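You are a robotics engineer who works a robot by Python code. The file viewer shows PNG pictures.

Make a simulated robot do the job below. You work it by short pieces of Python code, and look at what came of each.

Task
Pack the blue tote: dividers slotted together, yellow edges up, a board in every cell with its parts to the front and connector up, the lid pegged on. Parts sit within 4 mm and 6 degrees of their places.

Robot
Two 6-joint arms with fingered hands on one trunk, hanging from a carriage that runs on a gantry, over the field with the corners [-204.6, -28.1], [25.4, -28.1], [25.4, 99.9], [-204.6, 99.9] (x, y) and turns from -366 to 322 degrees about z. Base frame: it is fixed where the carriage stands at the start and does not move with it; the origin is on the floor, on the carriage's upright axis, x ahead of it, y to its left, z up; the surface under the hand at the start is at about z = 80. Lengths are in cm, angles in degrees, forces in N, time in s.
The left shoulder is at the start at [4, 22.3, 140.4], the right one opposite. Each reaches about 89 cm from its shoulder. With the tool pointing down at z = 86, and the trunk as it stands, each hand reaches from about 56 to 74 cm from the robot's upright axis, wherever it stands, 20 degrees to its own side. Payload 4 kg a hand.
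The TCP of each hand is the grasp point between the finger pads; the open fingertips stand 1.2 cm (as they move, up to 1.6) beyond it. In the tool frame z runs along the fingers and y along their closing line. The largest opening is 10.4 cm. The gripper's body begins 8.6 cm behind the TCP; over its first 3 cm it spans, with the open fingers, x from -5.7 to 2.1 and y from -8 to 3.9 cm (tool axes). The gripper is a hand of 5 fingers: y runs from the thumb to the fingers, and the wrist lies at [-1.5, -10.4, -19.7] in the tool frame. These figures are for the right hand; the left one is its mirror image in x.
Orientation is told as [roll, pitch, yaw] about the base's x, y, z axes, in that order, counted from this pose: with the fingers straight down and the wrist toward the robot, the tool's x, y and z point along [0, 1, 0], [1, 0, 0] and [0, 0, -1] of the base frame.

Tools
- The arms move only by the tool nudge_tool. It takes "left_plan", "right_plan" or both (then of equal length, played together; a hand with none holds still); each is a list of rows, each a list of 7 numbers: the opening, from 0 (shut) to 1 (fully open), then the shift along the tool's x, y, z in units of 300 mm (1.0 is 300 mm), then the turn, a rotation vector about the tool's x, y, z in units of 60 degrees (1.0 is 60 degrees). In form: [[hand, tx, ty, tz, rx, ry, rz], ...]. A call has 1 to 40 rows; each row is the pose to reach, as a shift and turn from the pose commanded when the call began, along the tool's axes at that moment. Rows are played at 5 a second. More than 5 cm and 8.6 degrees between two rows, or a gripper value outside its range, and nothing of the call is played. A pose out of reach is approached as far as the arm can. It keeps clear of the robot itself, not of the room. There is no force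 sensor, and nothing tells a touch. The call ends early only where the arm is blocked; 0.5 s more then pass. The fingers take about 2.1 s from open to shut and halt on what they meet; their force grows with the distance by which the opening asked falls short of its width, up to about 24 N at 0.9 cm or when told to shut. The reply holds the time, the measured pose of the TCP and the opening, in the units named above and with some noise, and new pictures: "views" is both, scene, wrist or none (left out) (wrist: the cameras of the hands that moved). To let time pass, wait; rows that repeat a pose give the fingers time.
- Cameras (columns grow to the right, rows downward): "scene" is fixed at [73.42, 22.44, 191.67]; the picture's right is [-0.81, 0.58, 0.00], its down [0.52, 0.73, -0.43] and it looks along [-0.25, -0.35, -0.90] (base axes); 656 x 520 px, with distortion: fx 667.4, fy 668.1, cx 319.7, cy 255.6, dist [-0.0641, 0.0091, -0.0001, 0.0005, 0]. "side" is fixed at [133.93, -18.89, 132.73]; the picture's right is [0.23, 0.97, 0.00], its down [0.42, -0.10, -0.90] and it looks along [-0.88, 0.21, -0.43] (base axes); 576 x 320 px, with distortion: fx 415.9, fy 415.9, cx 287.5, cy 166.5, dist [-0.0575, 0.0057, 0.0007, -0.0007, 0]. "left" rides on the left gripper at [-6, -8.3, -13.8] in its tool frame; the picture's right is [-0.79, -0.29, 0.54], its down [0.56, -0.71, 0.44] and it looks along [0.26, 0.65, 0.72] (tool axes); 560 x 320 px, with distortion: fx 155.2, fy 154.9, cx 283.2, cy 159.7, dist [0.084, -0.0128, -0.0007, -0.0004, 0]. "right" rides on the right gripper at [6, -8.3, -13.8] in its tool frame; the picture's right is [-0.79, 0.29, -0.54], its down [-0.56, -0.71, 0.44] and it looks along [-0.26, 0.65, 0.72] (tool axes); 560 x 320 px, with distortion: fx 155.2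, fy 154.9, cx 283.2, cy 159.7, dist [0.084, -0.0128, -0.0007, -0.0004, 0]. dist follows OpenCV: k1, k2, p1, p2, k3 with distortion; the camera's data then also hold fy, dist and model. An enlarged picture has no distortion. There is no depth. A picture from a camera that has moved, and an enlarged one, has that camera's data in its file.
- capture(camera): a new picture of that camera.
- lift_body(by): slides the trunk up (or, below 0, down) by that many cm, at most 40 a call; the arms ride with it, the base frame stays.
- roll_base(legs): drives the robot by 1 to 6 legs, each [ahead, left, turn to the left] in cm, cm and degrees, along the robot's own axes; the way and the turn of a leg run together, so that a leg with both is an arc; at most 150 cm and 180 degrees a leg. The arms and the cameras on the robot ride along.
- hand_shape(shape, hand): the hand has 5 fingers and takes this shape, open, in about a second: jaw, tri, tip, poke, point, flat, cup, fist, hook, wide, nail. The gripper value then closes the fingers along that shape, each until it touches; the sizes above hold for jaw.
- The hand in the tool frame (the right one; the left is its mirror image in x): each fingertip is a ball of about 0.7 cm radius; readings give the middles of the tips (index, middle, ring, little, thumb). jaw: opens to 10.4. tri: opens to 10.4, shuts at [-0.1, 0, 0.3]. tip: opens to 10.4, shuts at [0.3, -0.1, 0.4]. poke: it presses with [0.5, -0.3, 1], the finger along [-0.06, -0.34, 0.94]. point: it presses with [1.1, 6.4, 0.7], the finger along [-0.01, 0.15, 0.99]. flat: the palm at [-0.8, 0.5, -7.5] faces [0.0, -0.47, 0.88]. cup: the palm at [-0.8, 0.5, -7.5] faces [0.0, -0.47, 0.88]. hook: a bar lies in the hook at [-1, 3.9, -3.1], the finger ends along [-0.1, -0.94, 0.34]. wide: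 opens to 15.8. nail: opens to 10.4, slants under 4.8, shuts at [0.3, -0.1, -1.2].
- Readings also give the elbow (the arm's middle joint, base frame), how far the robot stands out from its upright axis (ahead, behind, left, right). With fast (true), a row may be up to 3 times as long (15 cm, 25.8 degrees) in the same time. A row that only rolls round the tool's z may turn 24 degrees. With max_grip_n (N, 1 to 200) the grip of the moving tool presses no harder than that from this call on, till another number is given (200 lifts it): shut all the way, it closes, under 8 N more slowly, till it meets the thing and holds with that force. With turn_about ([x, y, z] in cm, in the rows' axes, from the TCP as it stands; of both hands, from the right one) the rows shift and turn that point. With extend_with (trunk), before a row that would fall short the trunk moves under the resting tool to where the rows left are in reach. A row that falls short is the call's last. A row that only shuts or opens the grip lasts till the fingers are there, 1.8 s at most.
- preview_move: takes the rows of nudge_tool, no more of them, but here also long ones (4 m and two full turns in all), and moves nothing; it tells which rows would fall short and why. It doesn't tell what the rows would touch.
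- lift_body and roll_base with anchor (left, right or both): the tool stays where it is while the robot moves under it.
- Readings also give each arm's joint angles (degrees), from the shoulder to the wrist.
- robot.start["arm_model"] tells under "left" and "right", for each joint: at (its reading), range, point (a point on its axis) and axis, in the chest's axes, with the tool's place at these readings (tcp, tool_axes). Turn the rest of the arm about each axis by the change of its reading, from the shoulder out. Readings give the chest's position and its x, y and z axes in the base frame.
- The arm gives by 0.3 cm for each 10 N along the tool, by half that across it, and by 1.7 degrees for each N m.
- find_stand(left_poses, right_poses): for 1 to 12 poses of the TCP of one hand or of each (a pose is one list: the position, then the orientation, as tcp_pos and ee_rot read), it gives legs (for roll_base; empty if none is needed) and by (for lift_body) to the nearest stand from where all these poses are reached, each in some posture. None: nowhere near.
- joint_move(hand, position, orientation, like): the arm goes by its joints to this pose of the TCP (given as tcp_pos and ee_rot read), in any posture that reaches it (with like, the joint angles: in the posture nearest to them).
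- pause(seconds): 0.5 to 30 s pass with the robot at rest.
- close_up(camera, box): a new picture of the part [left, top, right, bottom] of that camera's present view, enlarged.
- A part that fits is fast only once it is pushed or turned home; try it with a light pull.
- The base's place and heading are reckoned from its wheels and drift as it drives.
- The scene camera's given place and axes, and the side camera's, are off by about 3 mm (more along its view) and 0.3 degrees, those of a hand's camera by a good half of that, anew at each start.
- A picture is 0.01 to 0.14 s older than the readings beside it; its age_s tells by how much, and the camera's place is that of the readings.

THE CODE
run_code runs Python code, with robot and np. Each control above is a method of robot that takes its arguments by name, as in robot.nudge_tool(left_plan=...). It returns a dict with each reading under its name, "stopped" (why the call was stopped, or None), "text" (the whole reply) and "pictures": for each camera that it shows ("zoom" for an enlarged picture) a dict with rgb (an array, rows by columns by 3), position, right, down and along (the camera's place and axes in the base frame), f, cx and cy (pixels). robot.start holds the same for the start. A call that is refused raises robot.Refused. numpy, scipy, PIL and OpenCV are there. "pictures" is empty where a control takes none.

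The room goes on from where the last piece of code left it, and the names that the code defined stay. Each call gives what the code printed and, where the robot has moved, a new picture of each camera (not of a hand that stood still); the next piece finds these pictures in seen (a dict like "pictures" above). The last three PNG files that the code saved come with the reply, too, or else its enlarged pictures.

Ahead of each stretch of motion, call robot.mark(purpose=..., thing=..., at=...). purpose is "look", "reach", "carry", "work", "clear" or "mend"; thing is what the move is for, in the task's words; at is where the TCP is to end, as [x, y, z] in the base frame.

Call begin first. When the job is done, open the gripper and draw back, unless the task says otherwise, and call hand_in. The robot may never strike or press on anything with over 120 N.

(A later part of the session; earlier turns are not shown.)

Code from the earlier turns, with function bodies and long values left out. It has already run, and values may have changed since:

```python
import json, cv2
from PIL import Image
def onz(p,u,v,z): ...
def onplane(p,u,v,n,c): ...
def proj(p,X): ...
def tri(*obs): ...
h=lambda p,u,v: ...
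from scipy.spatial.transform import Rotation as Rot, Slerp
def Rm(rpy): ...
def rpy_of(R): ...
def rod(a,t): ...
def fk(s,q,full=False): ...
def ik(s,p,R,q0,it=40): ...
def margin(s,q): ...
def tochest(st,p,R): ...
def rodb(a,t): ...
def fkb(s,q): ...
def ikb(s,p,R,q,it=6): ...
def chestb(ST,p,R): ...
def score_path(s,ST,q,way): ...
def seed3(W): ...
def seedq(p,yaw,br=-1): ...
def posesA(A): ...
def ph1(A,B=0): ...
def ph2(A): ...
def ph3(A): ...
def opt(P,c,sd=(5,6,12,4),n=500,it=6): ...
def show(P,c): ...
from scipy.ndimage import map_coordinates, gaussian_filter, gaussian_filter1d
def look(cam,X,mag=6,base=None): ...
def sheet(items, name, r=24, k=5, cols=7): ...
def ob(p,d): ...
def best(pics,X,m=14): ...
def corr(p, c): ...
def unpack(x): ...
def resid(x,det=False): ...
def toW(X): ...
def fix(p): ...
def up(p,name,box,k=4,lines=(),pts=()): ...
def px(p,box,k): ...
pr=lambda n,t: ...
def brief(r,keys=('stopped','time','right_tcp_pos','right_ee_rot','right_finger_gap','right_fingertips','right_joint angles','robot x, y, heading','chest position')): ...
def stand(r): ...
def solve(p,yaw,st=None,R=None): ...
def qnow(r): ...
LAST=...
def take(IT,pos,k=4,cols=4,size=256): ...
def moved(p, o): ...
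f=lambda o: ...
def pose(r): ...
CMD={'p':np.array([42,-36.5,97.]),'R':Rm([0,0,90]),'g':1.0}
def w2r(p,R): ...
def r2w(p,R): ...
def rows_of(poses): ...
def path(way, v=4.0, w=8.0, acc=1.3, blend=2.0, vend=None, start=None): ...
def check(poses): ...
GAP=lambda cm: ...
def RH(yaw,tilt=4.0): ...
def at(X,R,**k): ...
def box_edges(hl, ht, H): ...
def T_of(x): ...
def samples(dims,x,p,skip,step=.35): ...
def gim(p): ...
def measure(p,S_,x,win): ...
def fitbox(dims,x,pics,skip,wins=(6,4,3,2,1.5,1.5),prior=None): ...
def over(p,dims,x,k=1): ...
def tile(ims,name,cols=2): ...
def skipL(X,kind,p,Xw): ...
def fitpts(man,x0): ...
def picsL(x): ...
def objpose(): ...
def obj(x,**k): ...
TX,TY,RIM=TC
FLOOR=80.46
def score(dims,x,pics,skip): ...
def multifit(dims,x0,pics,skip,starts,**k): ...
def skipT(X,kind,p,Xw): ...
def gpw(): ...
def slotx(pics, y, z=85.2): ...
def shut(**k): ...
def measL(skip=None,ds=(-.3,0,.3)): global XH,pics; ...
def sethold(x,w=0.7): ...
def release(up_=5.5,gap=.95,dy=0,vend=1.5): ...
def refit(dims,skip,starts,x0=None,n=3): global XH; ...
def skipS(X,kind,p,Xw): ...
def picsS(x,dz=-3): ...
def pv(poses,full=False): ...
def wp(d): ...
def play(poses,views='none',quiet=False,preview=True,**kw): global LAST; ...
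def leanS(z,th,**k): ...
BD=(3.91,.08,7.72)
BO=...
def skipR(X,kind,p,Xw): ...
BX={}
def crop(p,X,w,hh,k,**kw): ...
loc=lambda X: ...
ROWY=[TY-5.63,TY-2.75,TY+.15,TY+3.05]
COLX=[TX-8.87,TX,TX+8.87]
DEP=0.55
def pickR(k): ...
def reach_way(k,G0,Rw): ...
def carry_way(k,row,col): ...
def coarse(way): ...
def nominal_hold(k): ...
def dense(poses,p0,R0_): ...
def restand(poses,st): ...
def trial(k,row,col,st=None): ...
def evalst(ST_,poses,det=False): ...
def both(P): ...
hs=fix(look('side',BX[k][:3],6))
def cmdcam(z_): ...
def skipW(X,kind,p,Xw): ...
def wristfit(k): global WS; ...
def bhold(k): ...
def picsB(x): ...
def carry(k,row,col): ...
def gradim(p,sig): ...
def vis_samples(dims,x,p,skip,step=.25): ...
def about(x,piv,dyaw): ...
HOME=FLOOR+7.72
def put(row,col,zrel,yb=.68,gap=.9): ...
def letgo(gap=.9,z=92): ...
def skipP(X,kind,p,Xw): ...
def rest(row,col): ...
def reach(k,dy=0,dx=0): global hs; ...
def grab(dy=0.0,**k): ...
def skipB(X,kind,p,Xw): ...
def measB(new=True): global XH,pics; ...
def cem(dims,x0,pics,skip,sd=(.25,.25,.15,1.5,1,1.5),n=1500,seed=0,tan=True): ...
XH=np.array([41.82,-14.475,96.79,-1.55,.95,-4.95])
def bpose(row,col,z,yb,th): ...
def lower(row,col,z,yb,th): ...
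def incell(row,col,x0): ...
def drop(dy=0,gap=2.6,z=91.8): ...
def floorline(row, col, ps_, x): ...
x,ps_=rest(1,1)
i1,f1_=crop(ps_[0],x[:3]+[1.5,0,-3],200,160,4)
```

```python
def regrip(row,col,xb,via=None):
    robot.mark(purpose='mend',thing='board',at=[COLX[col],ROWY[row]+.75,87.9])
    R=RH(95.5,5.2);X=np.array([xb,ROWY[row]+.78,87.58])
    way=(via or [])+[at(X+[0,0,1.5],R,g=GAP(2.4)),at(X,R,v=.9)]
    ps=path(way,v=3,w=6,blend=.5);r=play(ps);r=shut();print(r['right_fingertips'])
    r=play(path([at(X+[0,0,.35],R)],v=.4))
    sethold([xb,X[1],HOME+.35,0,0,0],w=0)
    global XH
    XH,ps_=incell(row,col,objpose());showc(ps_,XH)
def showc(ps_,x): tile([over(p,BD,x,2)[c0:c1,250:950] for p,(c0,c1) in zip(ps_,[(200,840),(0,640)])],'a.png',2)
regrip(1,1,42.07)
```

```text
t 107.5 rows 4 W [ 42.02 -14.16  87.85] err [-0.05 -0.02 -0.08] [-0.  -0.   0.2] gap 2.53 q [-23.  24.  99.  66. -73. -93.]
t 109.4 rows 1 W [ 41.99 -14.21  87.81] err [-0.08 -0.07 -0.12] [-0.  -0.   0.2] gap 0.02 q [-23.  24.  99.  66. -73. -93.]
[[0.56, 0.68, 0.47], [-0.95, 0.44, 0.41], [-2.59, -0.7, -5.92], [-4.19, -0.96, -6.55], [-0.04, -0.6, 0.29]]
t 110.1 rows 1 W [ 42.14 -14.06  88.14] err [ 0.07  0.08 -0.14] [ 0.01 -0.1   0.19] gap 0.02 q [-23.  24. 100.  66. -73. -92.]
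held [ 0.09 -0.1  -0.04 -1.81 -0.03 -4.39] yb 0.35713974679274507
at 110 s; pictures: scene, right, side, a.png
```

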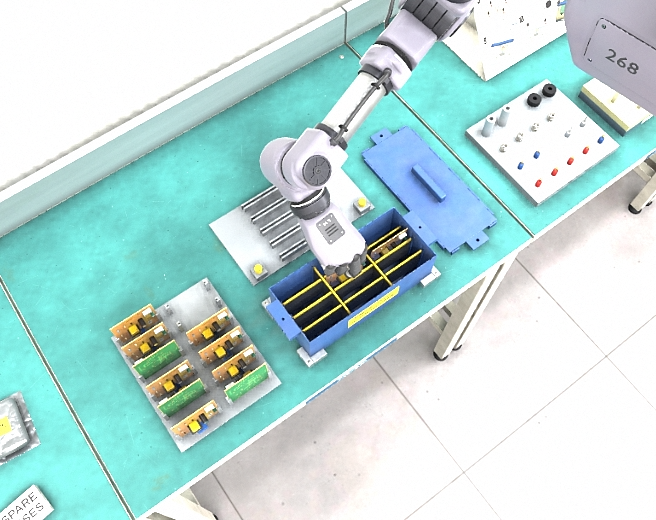

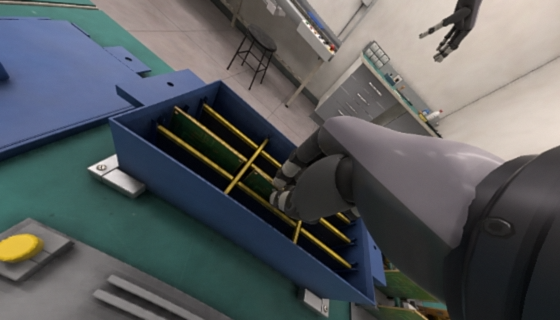

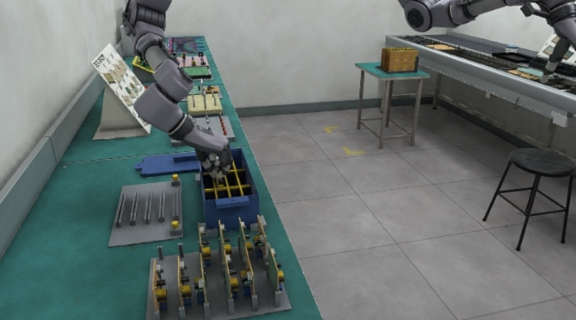

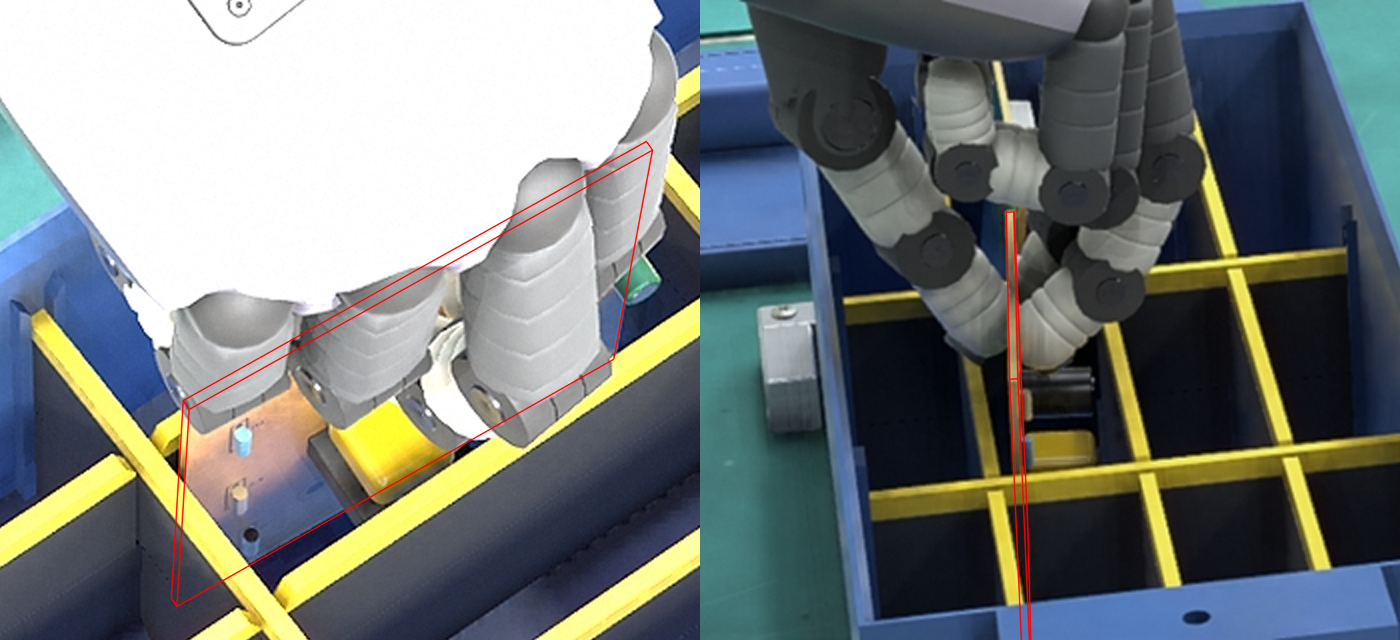

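```python
sethold(XH,w=.3)
r=play(path([obj(bpose(1,1,HOME+.3,.72,.3))],v=.5,w=3))
XH,ps_=incell(1,1,objpose());showc(ps_,XH);print(r['right_fingertips'])
```

```text
t 111.0 rows 2 W [ 41.97 -14.05  88.05] err [ 0.07 -0.02 -0.19] [ 0.    0.06 -0.01] gap 0.02 q [-22.  24.  98.  69. -76. -97.]
held [ 0.1   0.   -0.06  0.18 -0.18 -0.55] yb 0.7446931302525304
[[0.54, 0.58, 0.43], [-0.95, 0.44, 0.41], [-2.72, -0.5, -6.42], [-4.35, -0.76, -7.05], [-0.04, -0.6, 0.29]]
at 111 s; pictures: scene, right, side, a.png
```

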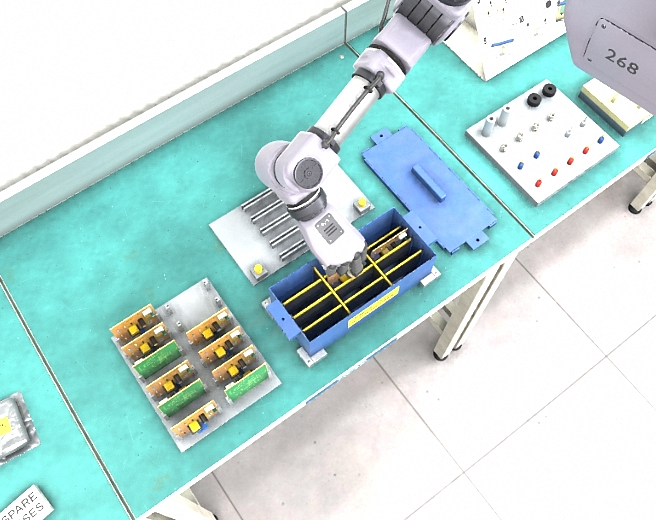

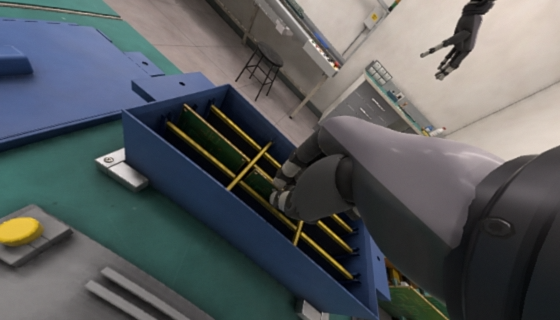

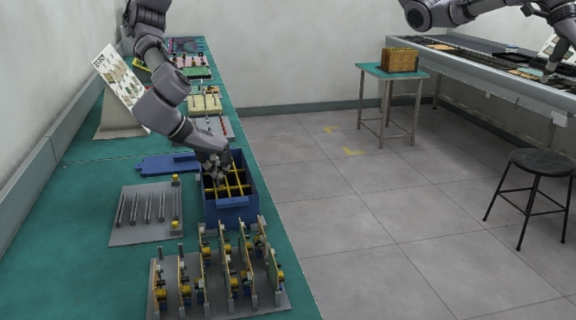

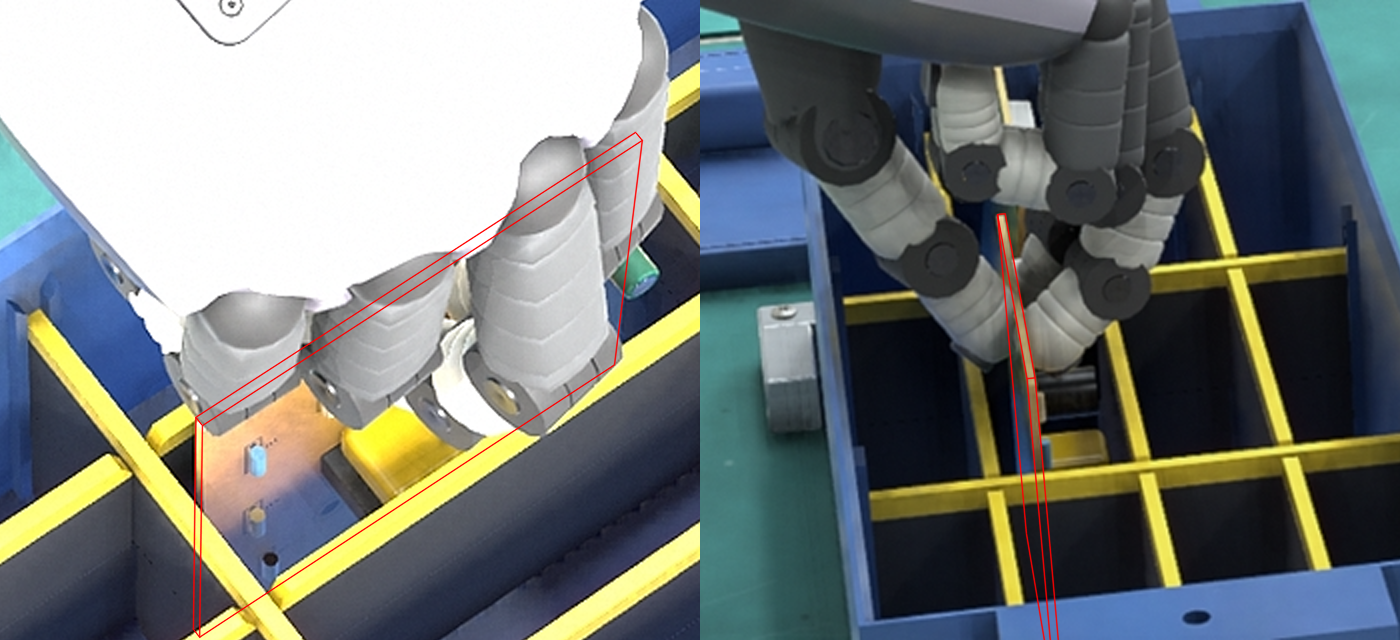

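```python
def rest(row,col,show_=True):
    def sk(X,kind,p,Xw):
        if kind=='bot' or (kind=='tip' and X[2]<-1): return True
        o=p['position']
        if Xw[2]<86.46:
            Y=Xw+(o-Xw)*(86.46-Xw[2])/(o[2]-Xw[2])
            if Y[0]>COLX[col]+4.2 or Y[1]>ROWY[row]+2.5: return True
        Y=Xw+(o-Xw)*(RIM-Xw[2])/(o[2]-Xw[2])
        return Y[0]>TX+13.2 or Y[1]>TY+5.7 or (X[0]<0 and X[2]<-.8)
    x0=np.array([COLX[col],ROWY[row]+1.25,HOME-.05,-5,0,0]);ps_=picsS(x0,0)
    x,s_=max([cem(BD,x0,ps_,sk,sd=(.25,.3,.06,3,.2,2.5),n=800,seed=s_) for s_ in range(3)],key=lambda a:a[1])
    yt=x[1]-ROWY[row];print('rest',(row,col),round(s_),'top rel',x[:3]-[COLX[col],ROWY[row],HOME],x[3:],'lean from top',round(7.25+(yt-1.37)*17.5,1))
    if show_: i1,_=crop(ps_[0],x[:3]+[1,0,-3],220,160,3);tile([i1,over(ps_[1],BD,x,2)[80:560,250:910]],'a.png')
    return x,ps_
def setdown(dz,gap=1.5,z=90.6):
    G0,Rw=gpw();r=play(path([at(G0+[0,0,-dz],Rw)],v=.4))
    letgo(gap,z)
setdown(.42);x,ps_=rest(1,1)
```

```text
t 111.8 rows 2 W [ 41.9  -14.11  87.88] err [-0.   -0.08  0.06] [ 0.04 -0.13 -0.04] gap 0.02 q [-21.  24.  97.  69. -76. -98.]
t 113.9 rows 4 W [ 41.97 -14.01  90.89] err [ 0.07  0.02 -0.06] [-0.08 -0.05 -0.02] gap 1.65 q [-24.  27. 104.  70. -76. -92.]
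rest (1, 1) 119 top rel [ 0.07  1.11 -0.02] [-3.33 -0.06 -0.46] lean from top 2.7
at 114 s; pictures: scene, right, side, a.png
```

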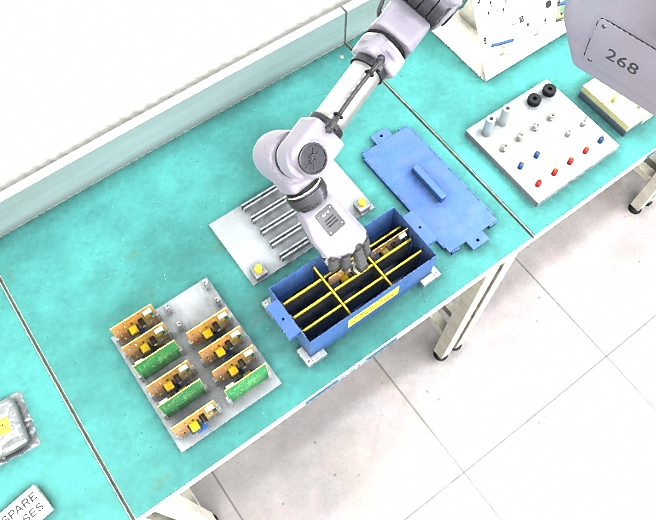

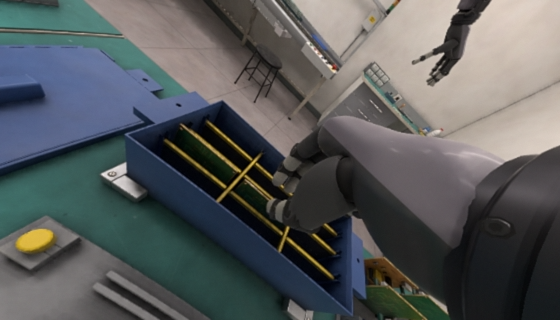

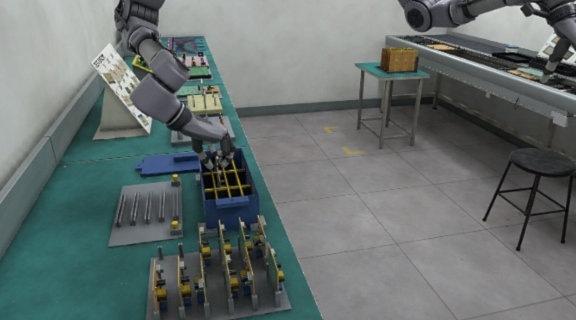

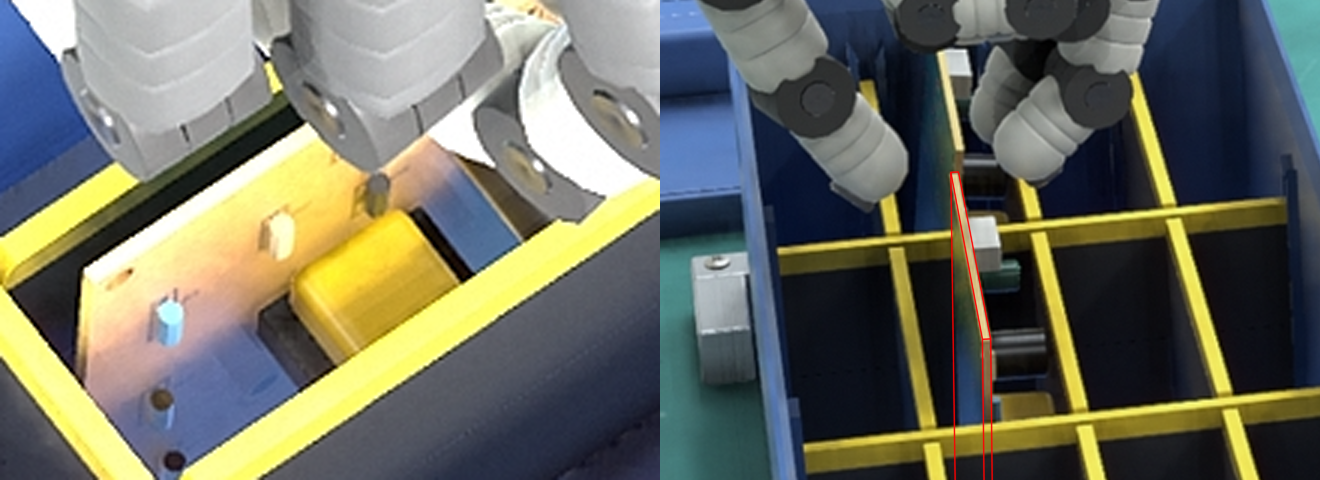

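```python
def regrip(row,col,xb,via=None):
    robot.mark(purpose='mend',thing='board',at=[COLX[col],ROWY[row]+.75,87.9])
    R=RH(98.5,6.8);X=np.array([xb,ROWY[row]+.85,87.58])
    way=(via or [])+[at(X+[0,0,2.3],R,g=GAP(2.0)),at(X,R,v=1.0)]
    ps=path(way,v=3,w=6,blend=.8);r=play(ps);r=shut();print(r['right_fingertips'])
    r=play(path([at(X+[0,0,.35],R)],v=.4))
    sethold([xb,X[1],HOME+.35,0,0,0],w=0)
    global XH
    XH,ps_=incell(row,col,objpose());showc(ps_,XH)
regrip(1,0,COLX[0]-.05)
```

```text
t 115.7 rows 7 W [ 32.86 -14.09  87.86] err [-0.2  -0.01 -0.07] [-0. -0.  0.] gap 1.96 q [-36.  24. 106.  68. -68. -98.]
t 117.0 rows 1 W [ 32.81 -14.09  87.84] err [-0.25 -0.01 -0.09] [-0.1  -0.02  0.  ] gap 0.01 q [-36.  24. 106.  68. -68. -98.]
[[0.64, 0.52, 0.37], [-0.96, 0.37, 0.42], [-2.59, -0.66, -5.64], [-4.17, -0.88, -6.22], [0.05, -0.78, 0.28]]
t 117.7 rows 1 W [ 33.13 -14.05  88.16] err [ 0.07  0.03 -0.12] [-0.1  -0.02  0.  ] gap 0.01 q [-36.  25. 107.  68. -68. -97.]
held [ 0.04 -0.28  0.08 -0.33 -0.29  2.67] yb 0.4503923996349606
at 118 s; pictures: scene, right, side, a.png
```

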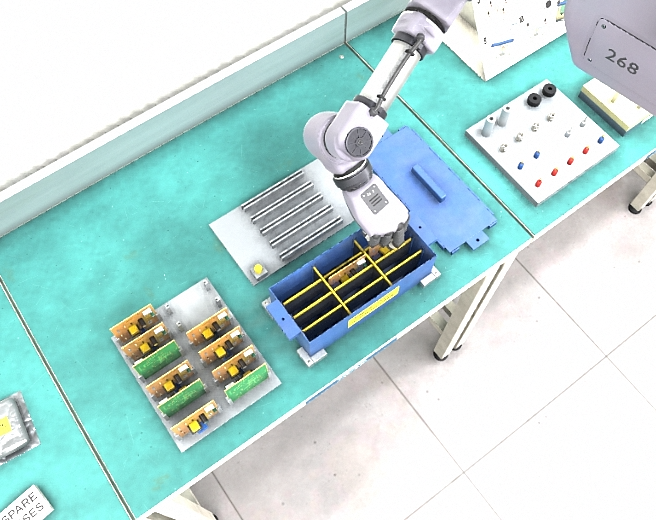

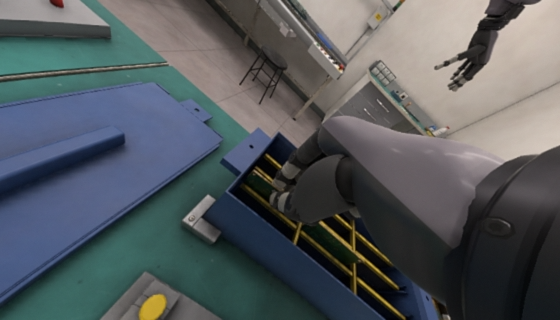

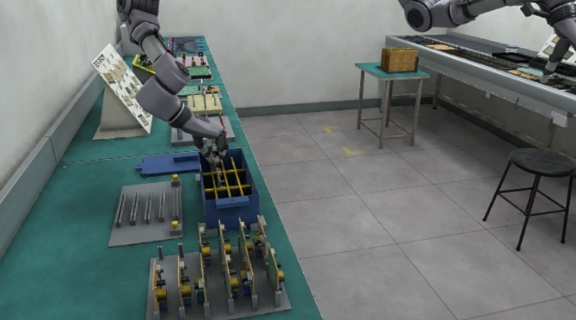

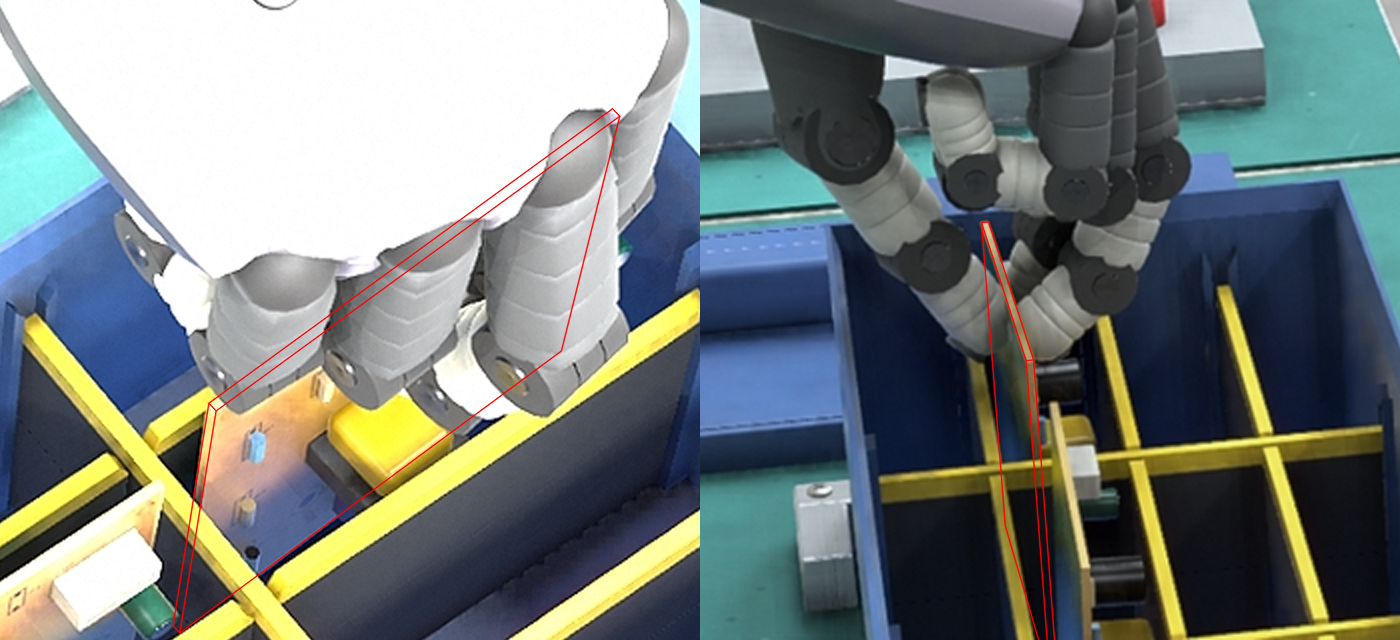

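```python
sethold(XH,w=.3)
r=play(path([obj(bpose(1,0,HOME+.35,.72,.3))],v=.4,w=3)+[]);r=play(path([obj(bpose(1,0,HOME-.17,.72,.3))],v=.4))
letgo(1.5,91.5);x,ps_=rest(1,0)
```

```text
t 118.4 rows 1 W [ 32.95 -13.92  88.17] err [-0.15 -0.04  0.  ] [ 0.05 -0.11 -0.21] gap 0.01 q [-37.  25. 107.  70. -66. -96.]
t 119.0 rows 2 W [ 33.24 -13.77  87.76] err [0.14 0.11 0.11] [ 0.06 -0.21 -0.23] gap 0.01 q [-36.  24. 106.  69. -66. -97.]
t 121.1 rows 4 W [ 33.01 -13.83  91.63] err [-0.09  0.05 -0.22] [-0.04 -0.22 -0.13] gap 1.77 q [-41.  29. 115.  70. -64. -91.]
rest (1, 0) 120 top rel [ 0.13  1.05 -0.04] [-0.95 -0.04 -0.43] lean from top 1.6
at 121 s; pictures: scene, right, side, a.png
```

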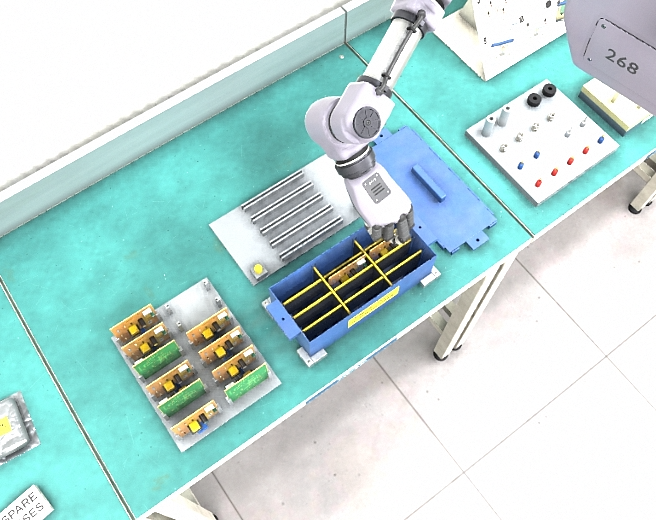

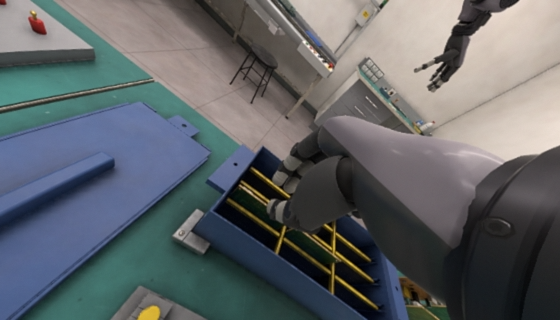

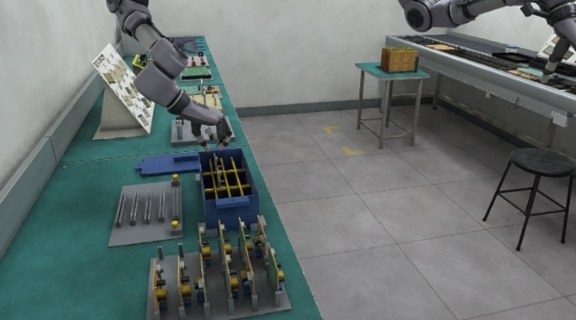

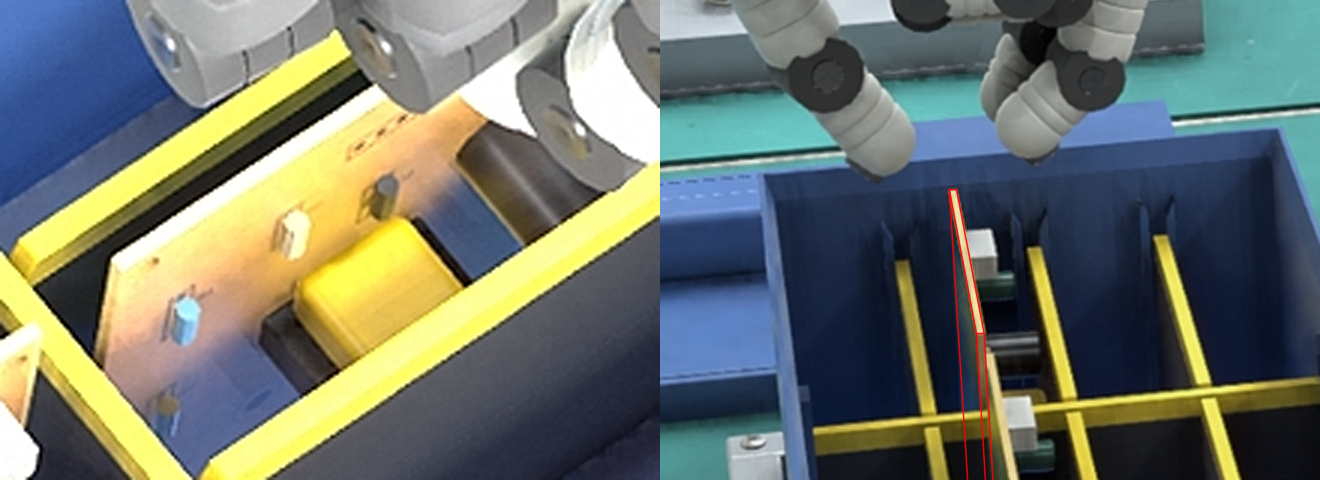

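```python
def pickR(k): return RH(96-180*BO[k][2],6.0)
def reach_way(k,G0,Rw,pitch=0):
    x=BX[k];Rp=rod([0,1,0],np.radians(pitch));R=Rp@pickR(k);X=np.array([x[0],x[1],88.26-DEP-abs(pitch)*.012]);fl=BO[k][2];way=[]
    y0=rpy_of(Rw)[2];y1=96-180*fl
    if abs(y1-y0)>100: way.append(at([(G0[0]+X[0])/2+2,min((G0[1]+X[1])/2,-15),93],RH((y0+y1)/2,6)))
    way+=[at(X+[-1.2,0,4.2],Rp@RH(y1+(4 if fl else 0),6)),at(X+[0,0,2.8],R),at(X+[0,0,1.6],R,v=1.5),at(X,R,v=.9)]
    return way
def reach(k,dy=0,dx=0,pitch=0):
    robot.mark(purpose='reach',thing='board',at=[*BX[k][:2],88])
    G0,Rw=gpw();way=reach_way(k,G0,Rw,pitch);way[0]['g']=GAP(1.15)
    for d in way[-4:]: d['p']=d['p']+[dx,dy,0]
    ps=path(way,v=4.5,blend=1.0);print(len(ps),check(ps));r=play(ps)
    global hs
    hs=fix(look('side',BX[k][:3],6));pw,Rw=r2w(CMD['p'],CMD['R']);tips=[pw+Rw@np.array(t) for t in LAST['right_fingertips']]
    u0,v0=np.clip(proj(hs,BX[k][:3])[0].astype(int)-[150,120],0,[276,80]);im=up(hs,None,(u0,v0,u0+300,v0+240),3)
    for i in(0,1,4):
        u,v=(proj(hs,tips[i])[0]-[u0,v0]+.5)*3-.5;cv2.circle(im,(int(round(u)),int(round(v))),int(3*(.8 if i==4 else .74)*hs['f']/np.linalg.norm(tips[i]-hs['position'])),(255,0,0),1,cv2.LINE_AA)
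    Image.fromarray(im).save('a.png');print('px per cm',3*hs['f']/np.linalg.norm(tips[0]-hs['position']))
reach('f4',dy=.08)
```

```text
13 (27.3, 0, [-39.0, 29.0, 114.0, 71.0, -66.0, -89.0])
t 124.2 rows 13 W [ 66.86 -11.53  87.87] err [-0.04 -0.03 -0.19] [-0.2  -0.02 -0.1 ] gap 1.08 q [  31.   16.   36.   58.  -80. -110.]
px per cm 91.03469269162659
at 124 s; pictures: scene, right, side, a.png
```

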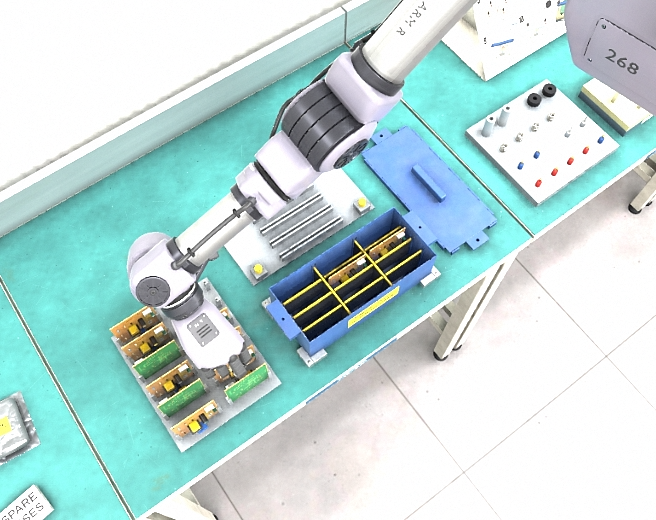

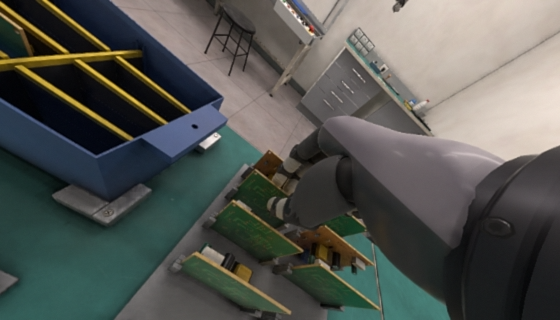

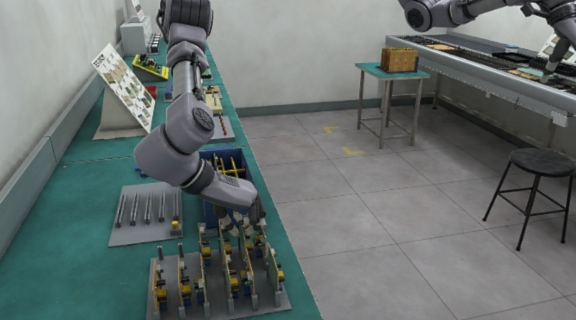

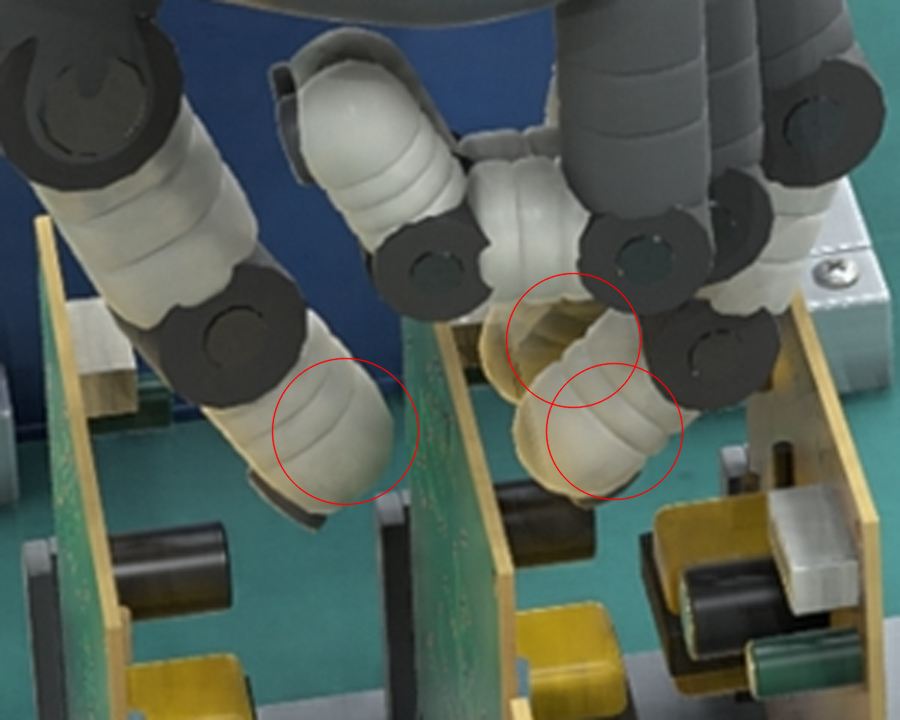

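```python
def carry(k,row,col,dx=0):
    robot.mark(purpose='carry',thing='board',at=[COLX[col],ROWY[row]+.75,88.2])
    bhold(k);way=carry_way(k,row,col)
    for d in way[-2:]: d['p']=d['p']+[dx,.12,0]
    ps=path(way,v=4.5,blend=1.3);print(len(ps),check(ps));r=play(ps);print(r['right_fingertips']);measB()
grab(.2);carry('f4',3,0,dx=.25)
```

```text
t 125.7 rows 2 W [ 66.77 -11.6   87.91] err [-0.13 -0.3  -0.15] [-0.31  0.07 -0.09] gap 0.0 q [  30.   15.   37.   58.  -80. -110.]
[[0.65, 0.63, 0.32], [-1.01, 0.47, 0.29], [-2.52, -0.73, -6.07], [-4.2, -0.96, -6.58], [-0.08, -0.6, 0.16]]
14 (16.2, 12, [-40.0, 20.0, 128.0, 58.0, -75.0, -79.0])
t 128.9 rows 14 W [33.52 -8.54 96.74] err [ 0.16 -0.07  0.09] [-0.09 -0.11 -0.21] gap 0.0 q [-41.  19. 128.  57. -75. -80.]
[[0.65, 0.63, 0.32], [-1.03, 0.41, 0.43], [-2.78, -0.51, -6.55], [-4.31, -0.88, -7.0], [-0.08, -0.6, 0.16]]
199 [33.68 -8.68 96.97 -1.35  0.93 -0.03] [ 0.32 -0.19  0.02 -1.35  0.93 -0.03]
198 [33.68 -8.67 96.97 -1.36  1.   -0.05] [ 0.32 -0.18  0.02 -1.36  1.   -0.05]
195 [33.68 -8.68 97.   -1.28  0.86  0.03] [ 0.32 -0.2   0.05 -1.28  0.86  0.03]
at 129 s; pictures: scene, right, side, a.png
```

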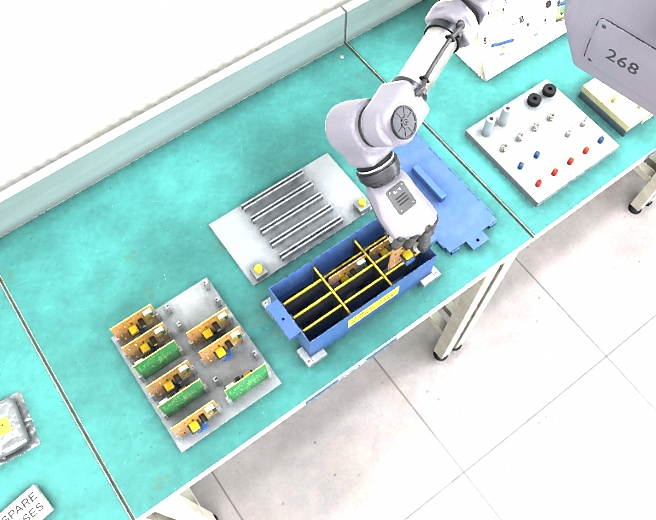

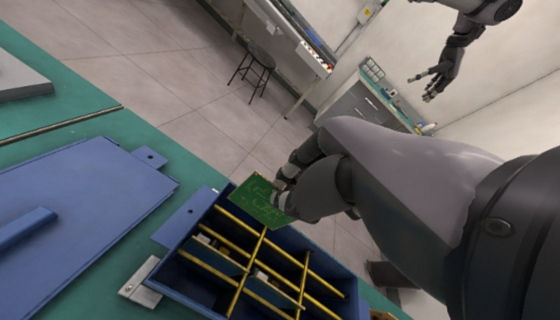

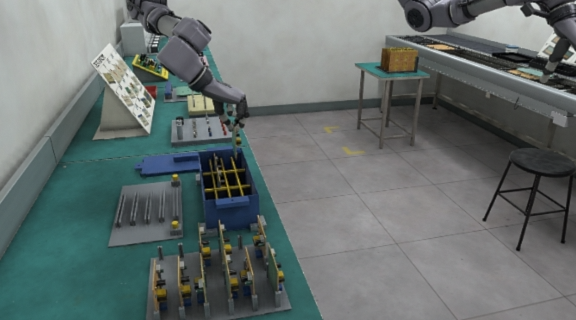

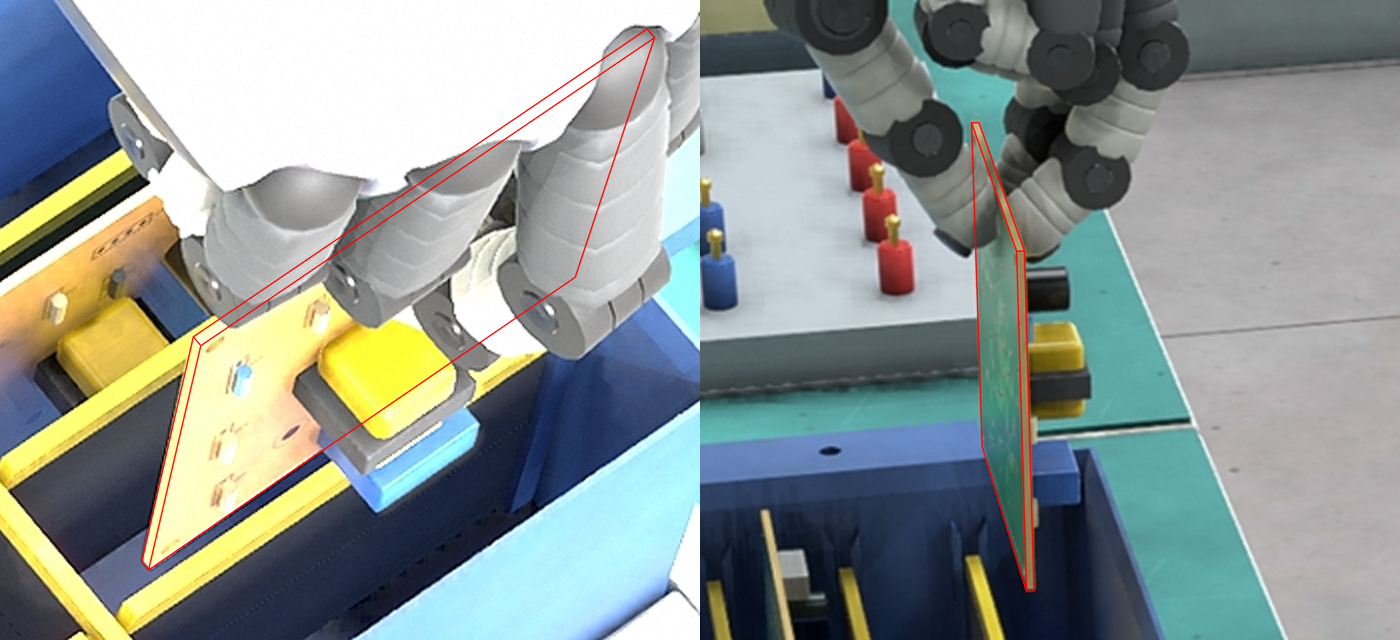

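```python
def bpose(row,col,z,yb,th,dx=0): return [COLX[col]+dx,ROWY[row]+yb+.08-7.72*np.sin(np.radians(th)),z,th,0,0]
def lowerF(col,dx):
    sethold(XH)
    ps=path([obj(bpose(3,col,96.3,.48,0,dx*.6),v=.8),obj(bpose(3,col,92,.52,0,dx*.6)),obj(bpose(3,col,89.4,.7,5.7,dx),v=1.1),obj(bpose(3,col,88.45,.7,5.9,dx),v=.6)],v=1.6,w=4,blend=.25);r=play(ps)
    global ps_
    x,ps_=incell(3,col,objpose());showc(ps_,x);return x
XH=lowerF(0,.16)
```

```text
t 130.8 rows 8 W [33.03 -8.94 88.05] err [-0.04  0.03 -0.16] [ 0.2  -0.05 -0.19] gap 0.0 q [ -35.   19.  106.   70.  -68. -100.]
held [-0.01 -0.11  0.1   0.28 -0.32  0.03] yb 0.6274594837618679
at 131 s; pictures: scene, right, side, a.png
```

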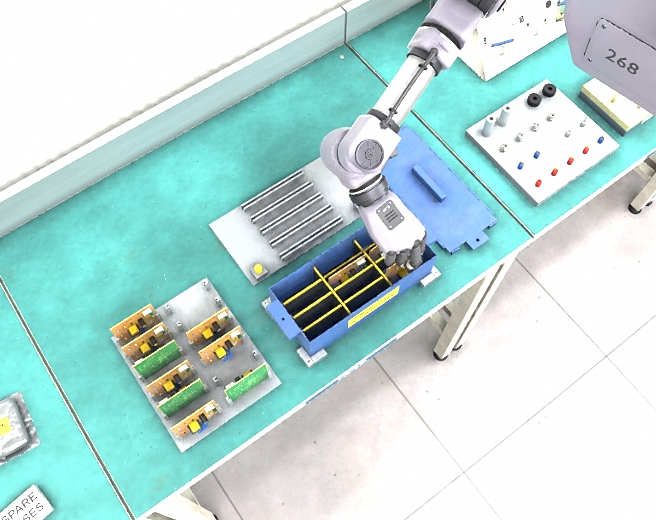

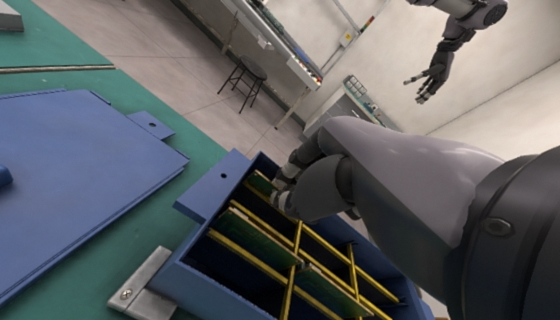

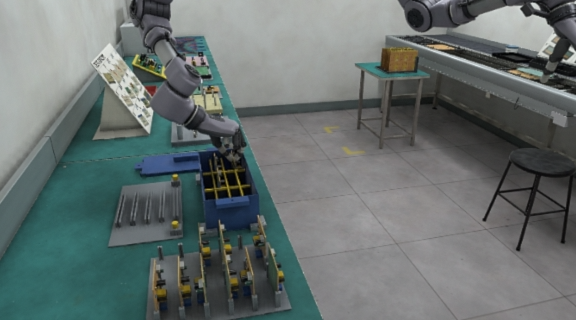

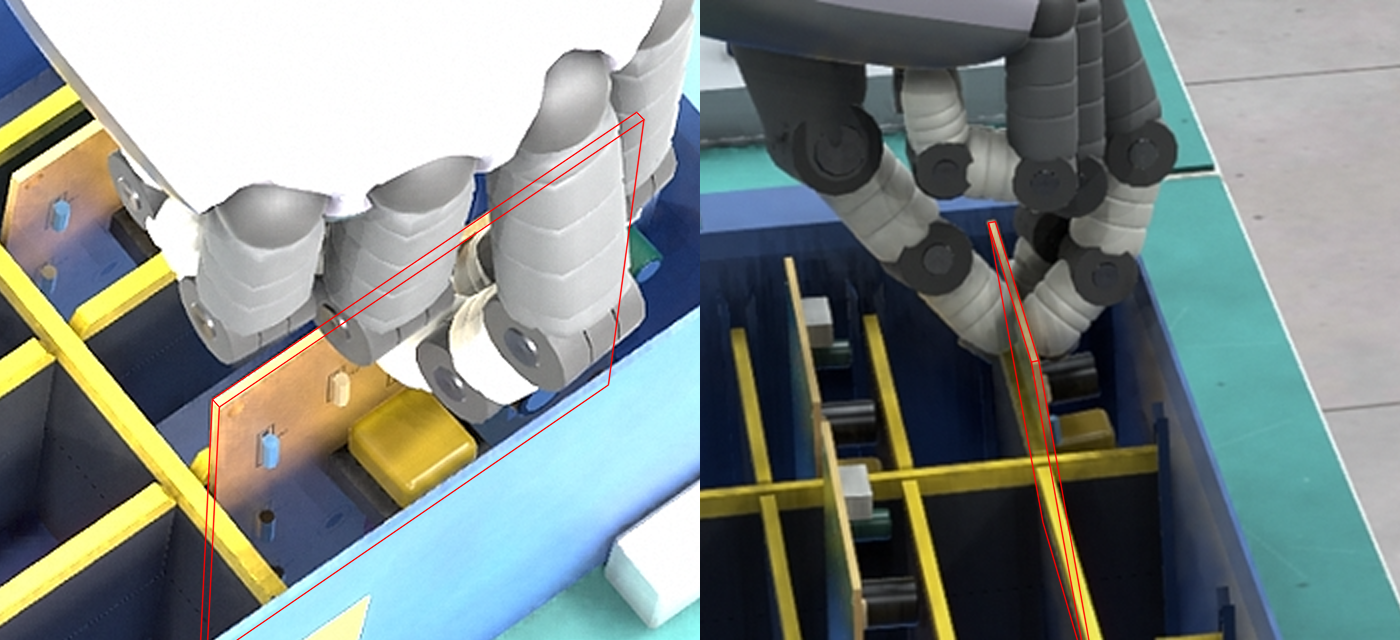

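```python
def setdownF(x,z=91.5):
    G0,Rw=gpw();dy=float(np.clip(ROWY[3]+0.0-x[1],-.1,.15))*.7
    r=play(path([at(G0+[0,dy,-(x[2]-88.14+.15)],Rw)],v=.4))
    G0,Rw=gpw();robot.mark(purpose='clear',thing='board',at=[*G0[:2],z])
    r=play([(CMD['p'],CMD['R'],GAP(.75))]+path([at(G0+[0,.1,.7],Rw,v=.6),at(G0+[0,.5,1.6],Rw,v=1.2),at([G0[0],G0[1]+.5,z],Rw)],v=2.5,blend=.3,start=dict(CMD,g=GAP(.75)),vend=1.5))
setdownF(XH);x,ps_=rest(3,0)
```

```text
t 131.5 rows 2 W [32.99 -8.93 87.62] err [-0.08 -0.05 -0.03] [ 0.02 -0.27 -0.23] gap 0.0 q [ -35.   18.  105.   70.  -68. -101.]
t 133.8 rows 5 W [33.05 -8.32 91.73] err [-0.02  0.06 -0.12] [ 0.01 -0.17 -0.21] gap 0.74 q [-38.  20. 115.  69. -68. -94.]
rest (3, 0) 122 top rel [ 0.19  1.01 -0.05] [-2.22 -0.17 -0.14] lean from top 1.0
at 134 s; pictures: scene, right, side, a.png
```

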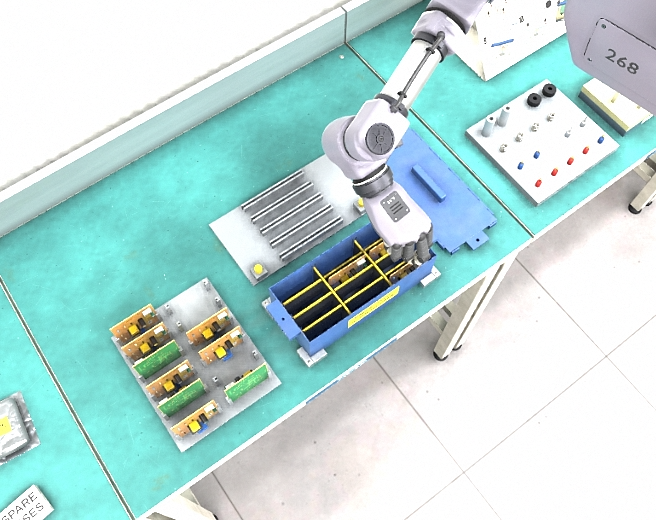

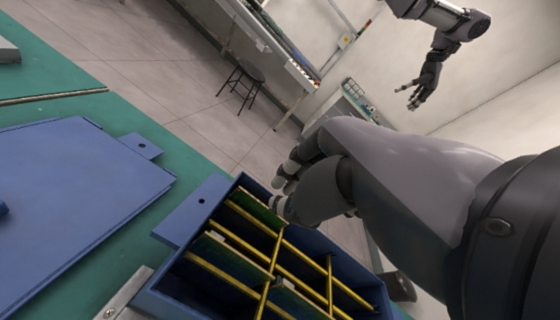

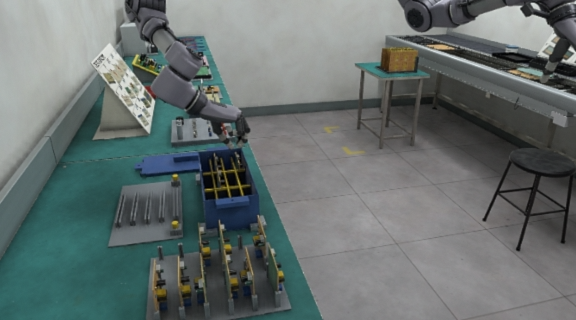

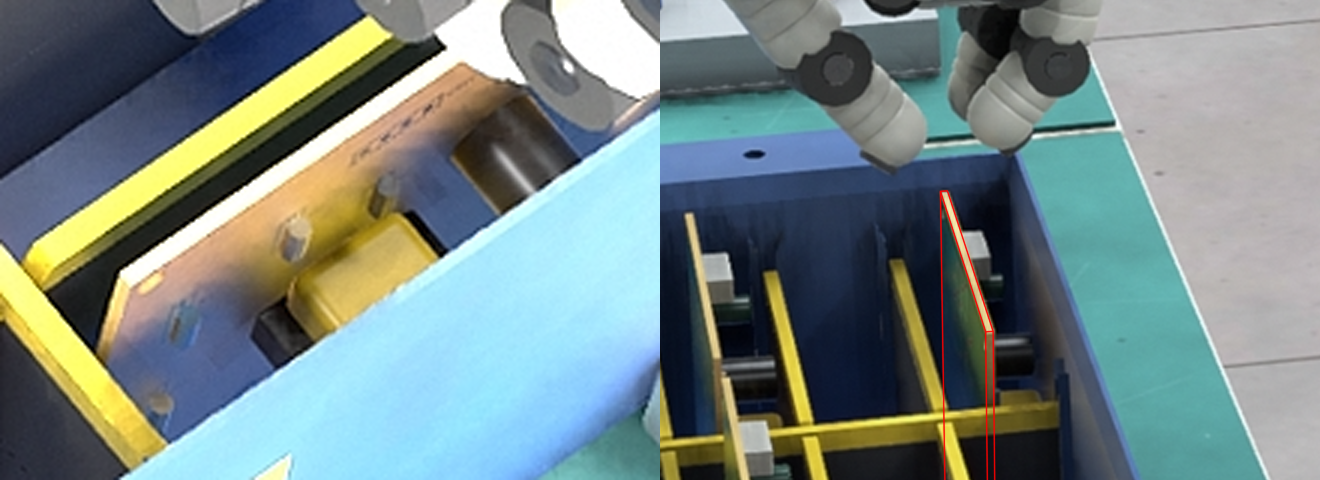

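```python
DEP=0.45
reach('f3',dy=.33,pitch=-3)
```

```text
13 (29.5, 0, [-37.0, 21.0, 114.0, 70.0, -69.0, -93.0])
t 136.8 rows 13 W [ 67.   -15.33  87.89] err [ 0.12 -0.09 -0.24] [ 0.11  0.11 -0.1 ] gap 1.13 q [  30.   19.   35.   61.  -79. -115.]
px per cm 91.14334814835026
at 137 s; pictures: scene, right, side, a.png
```

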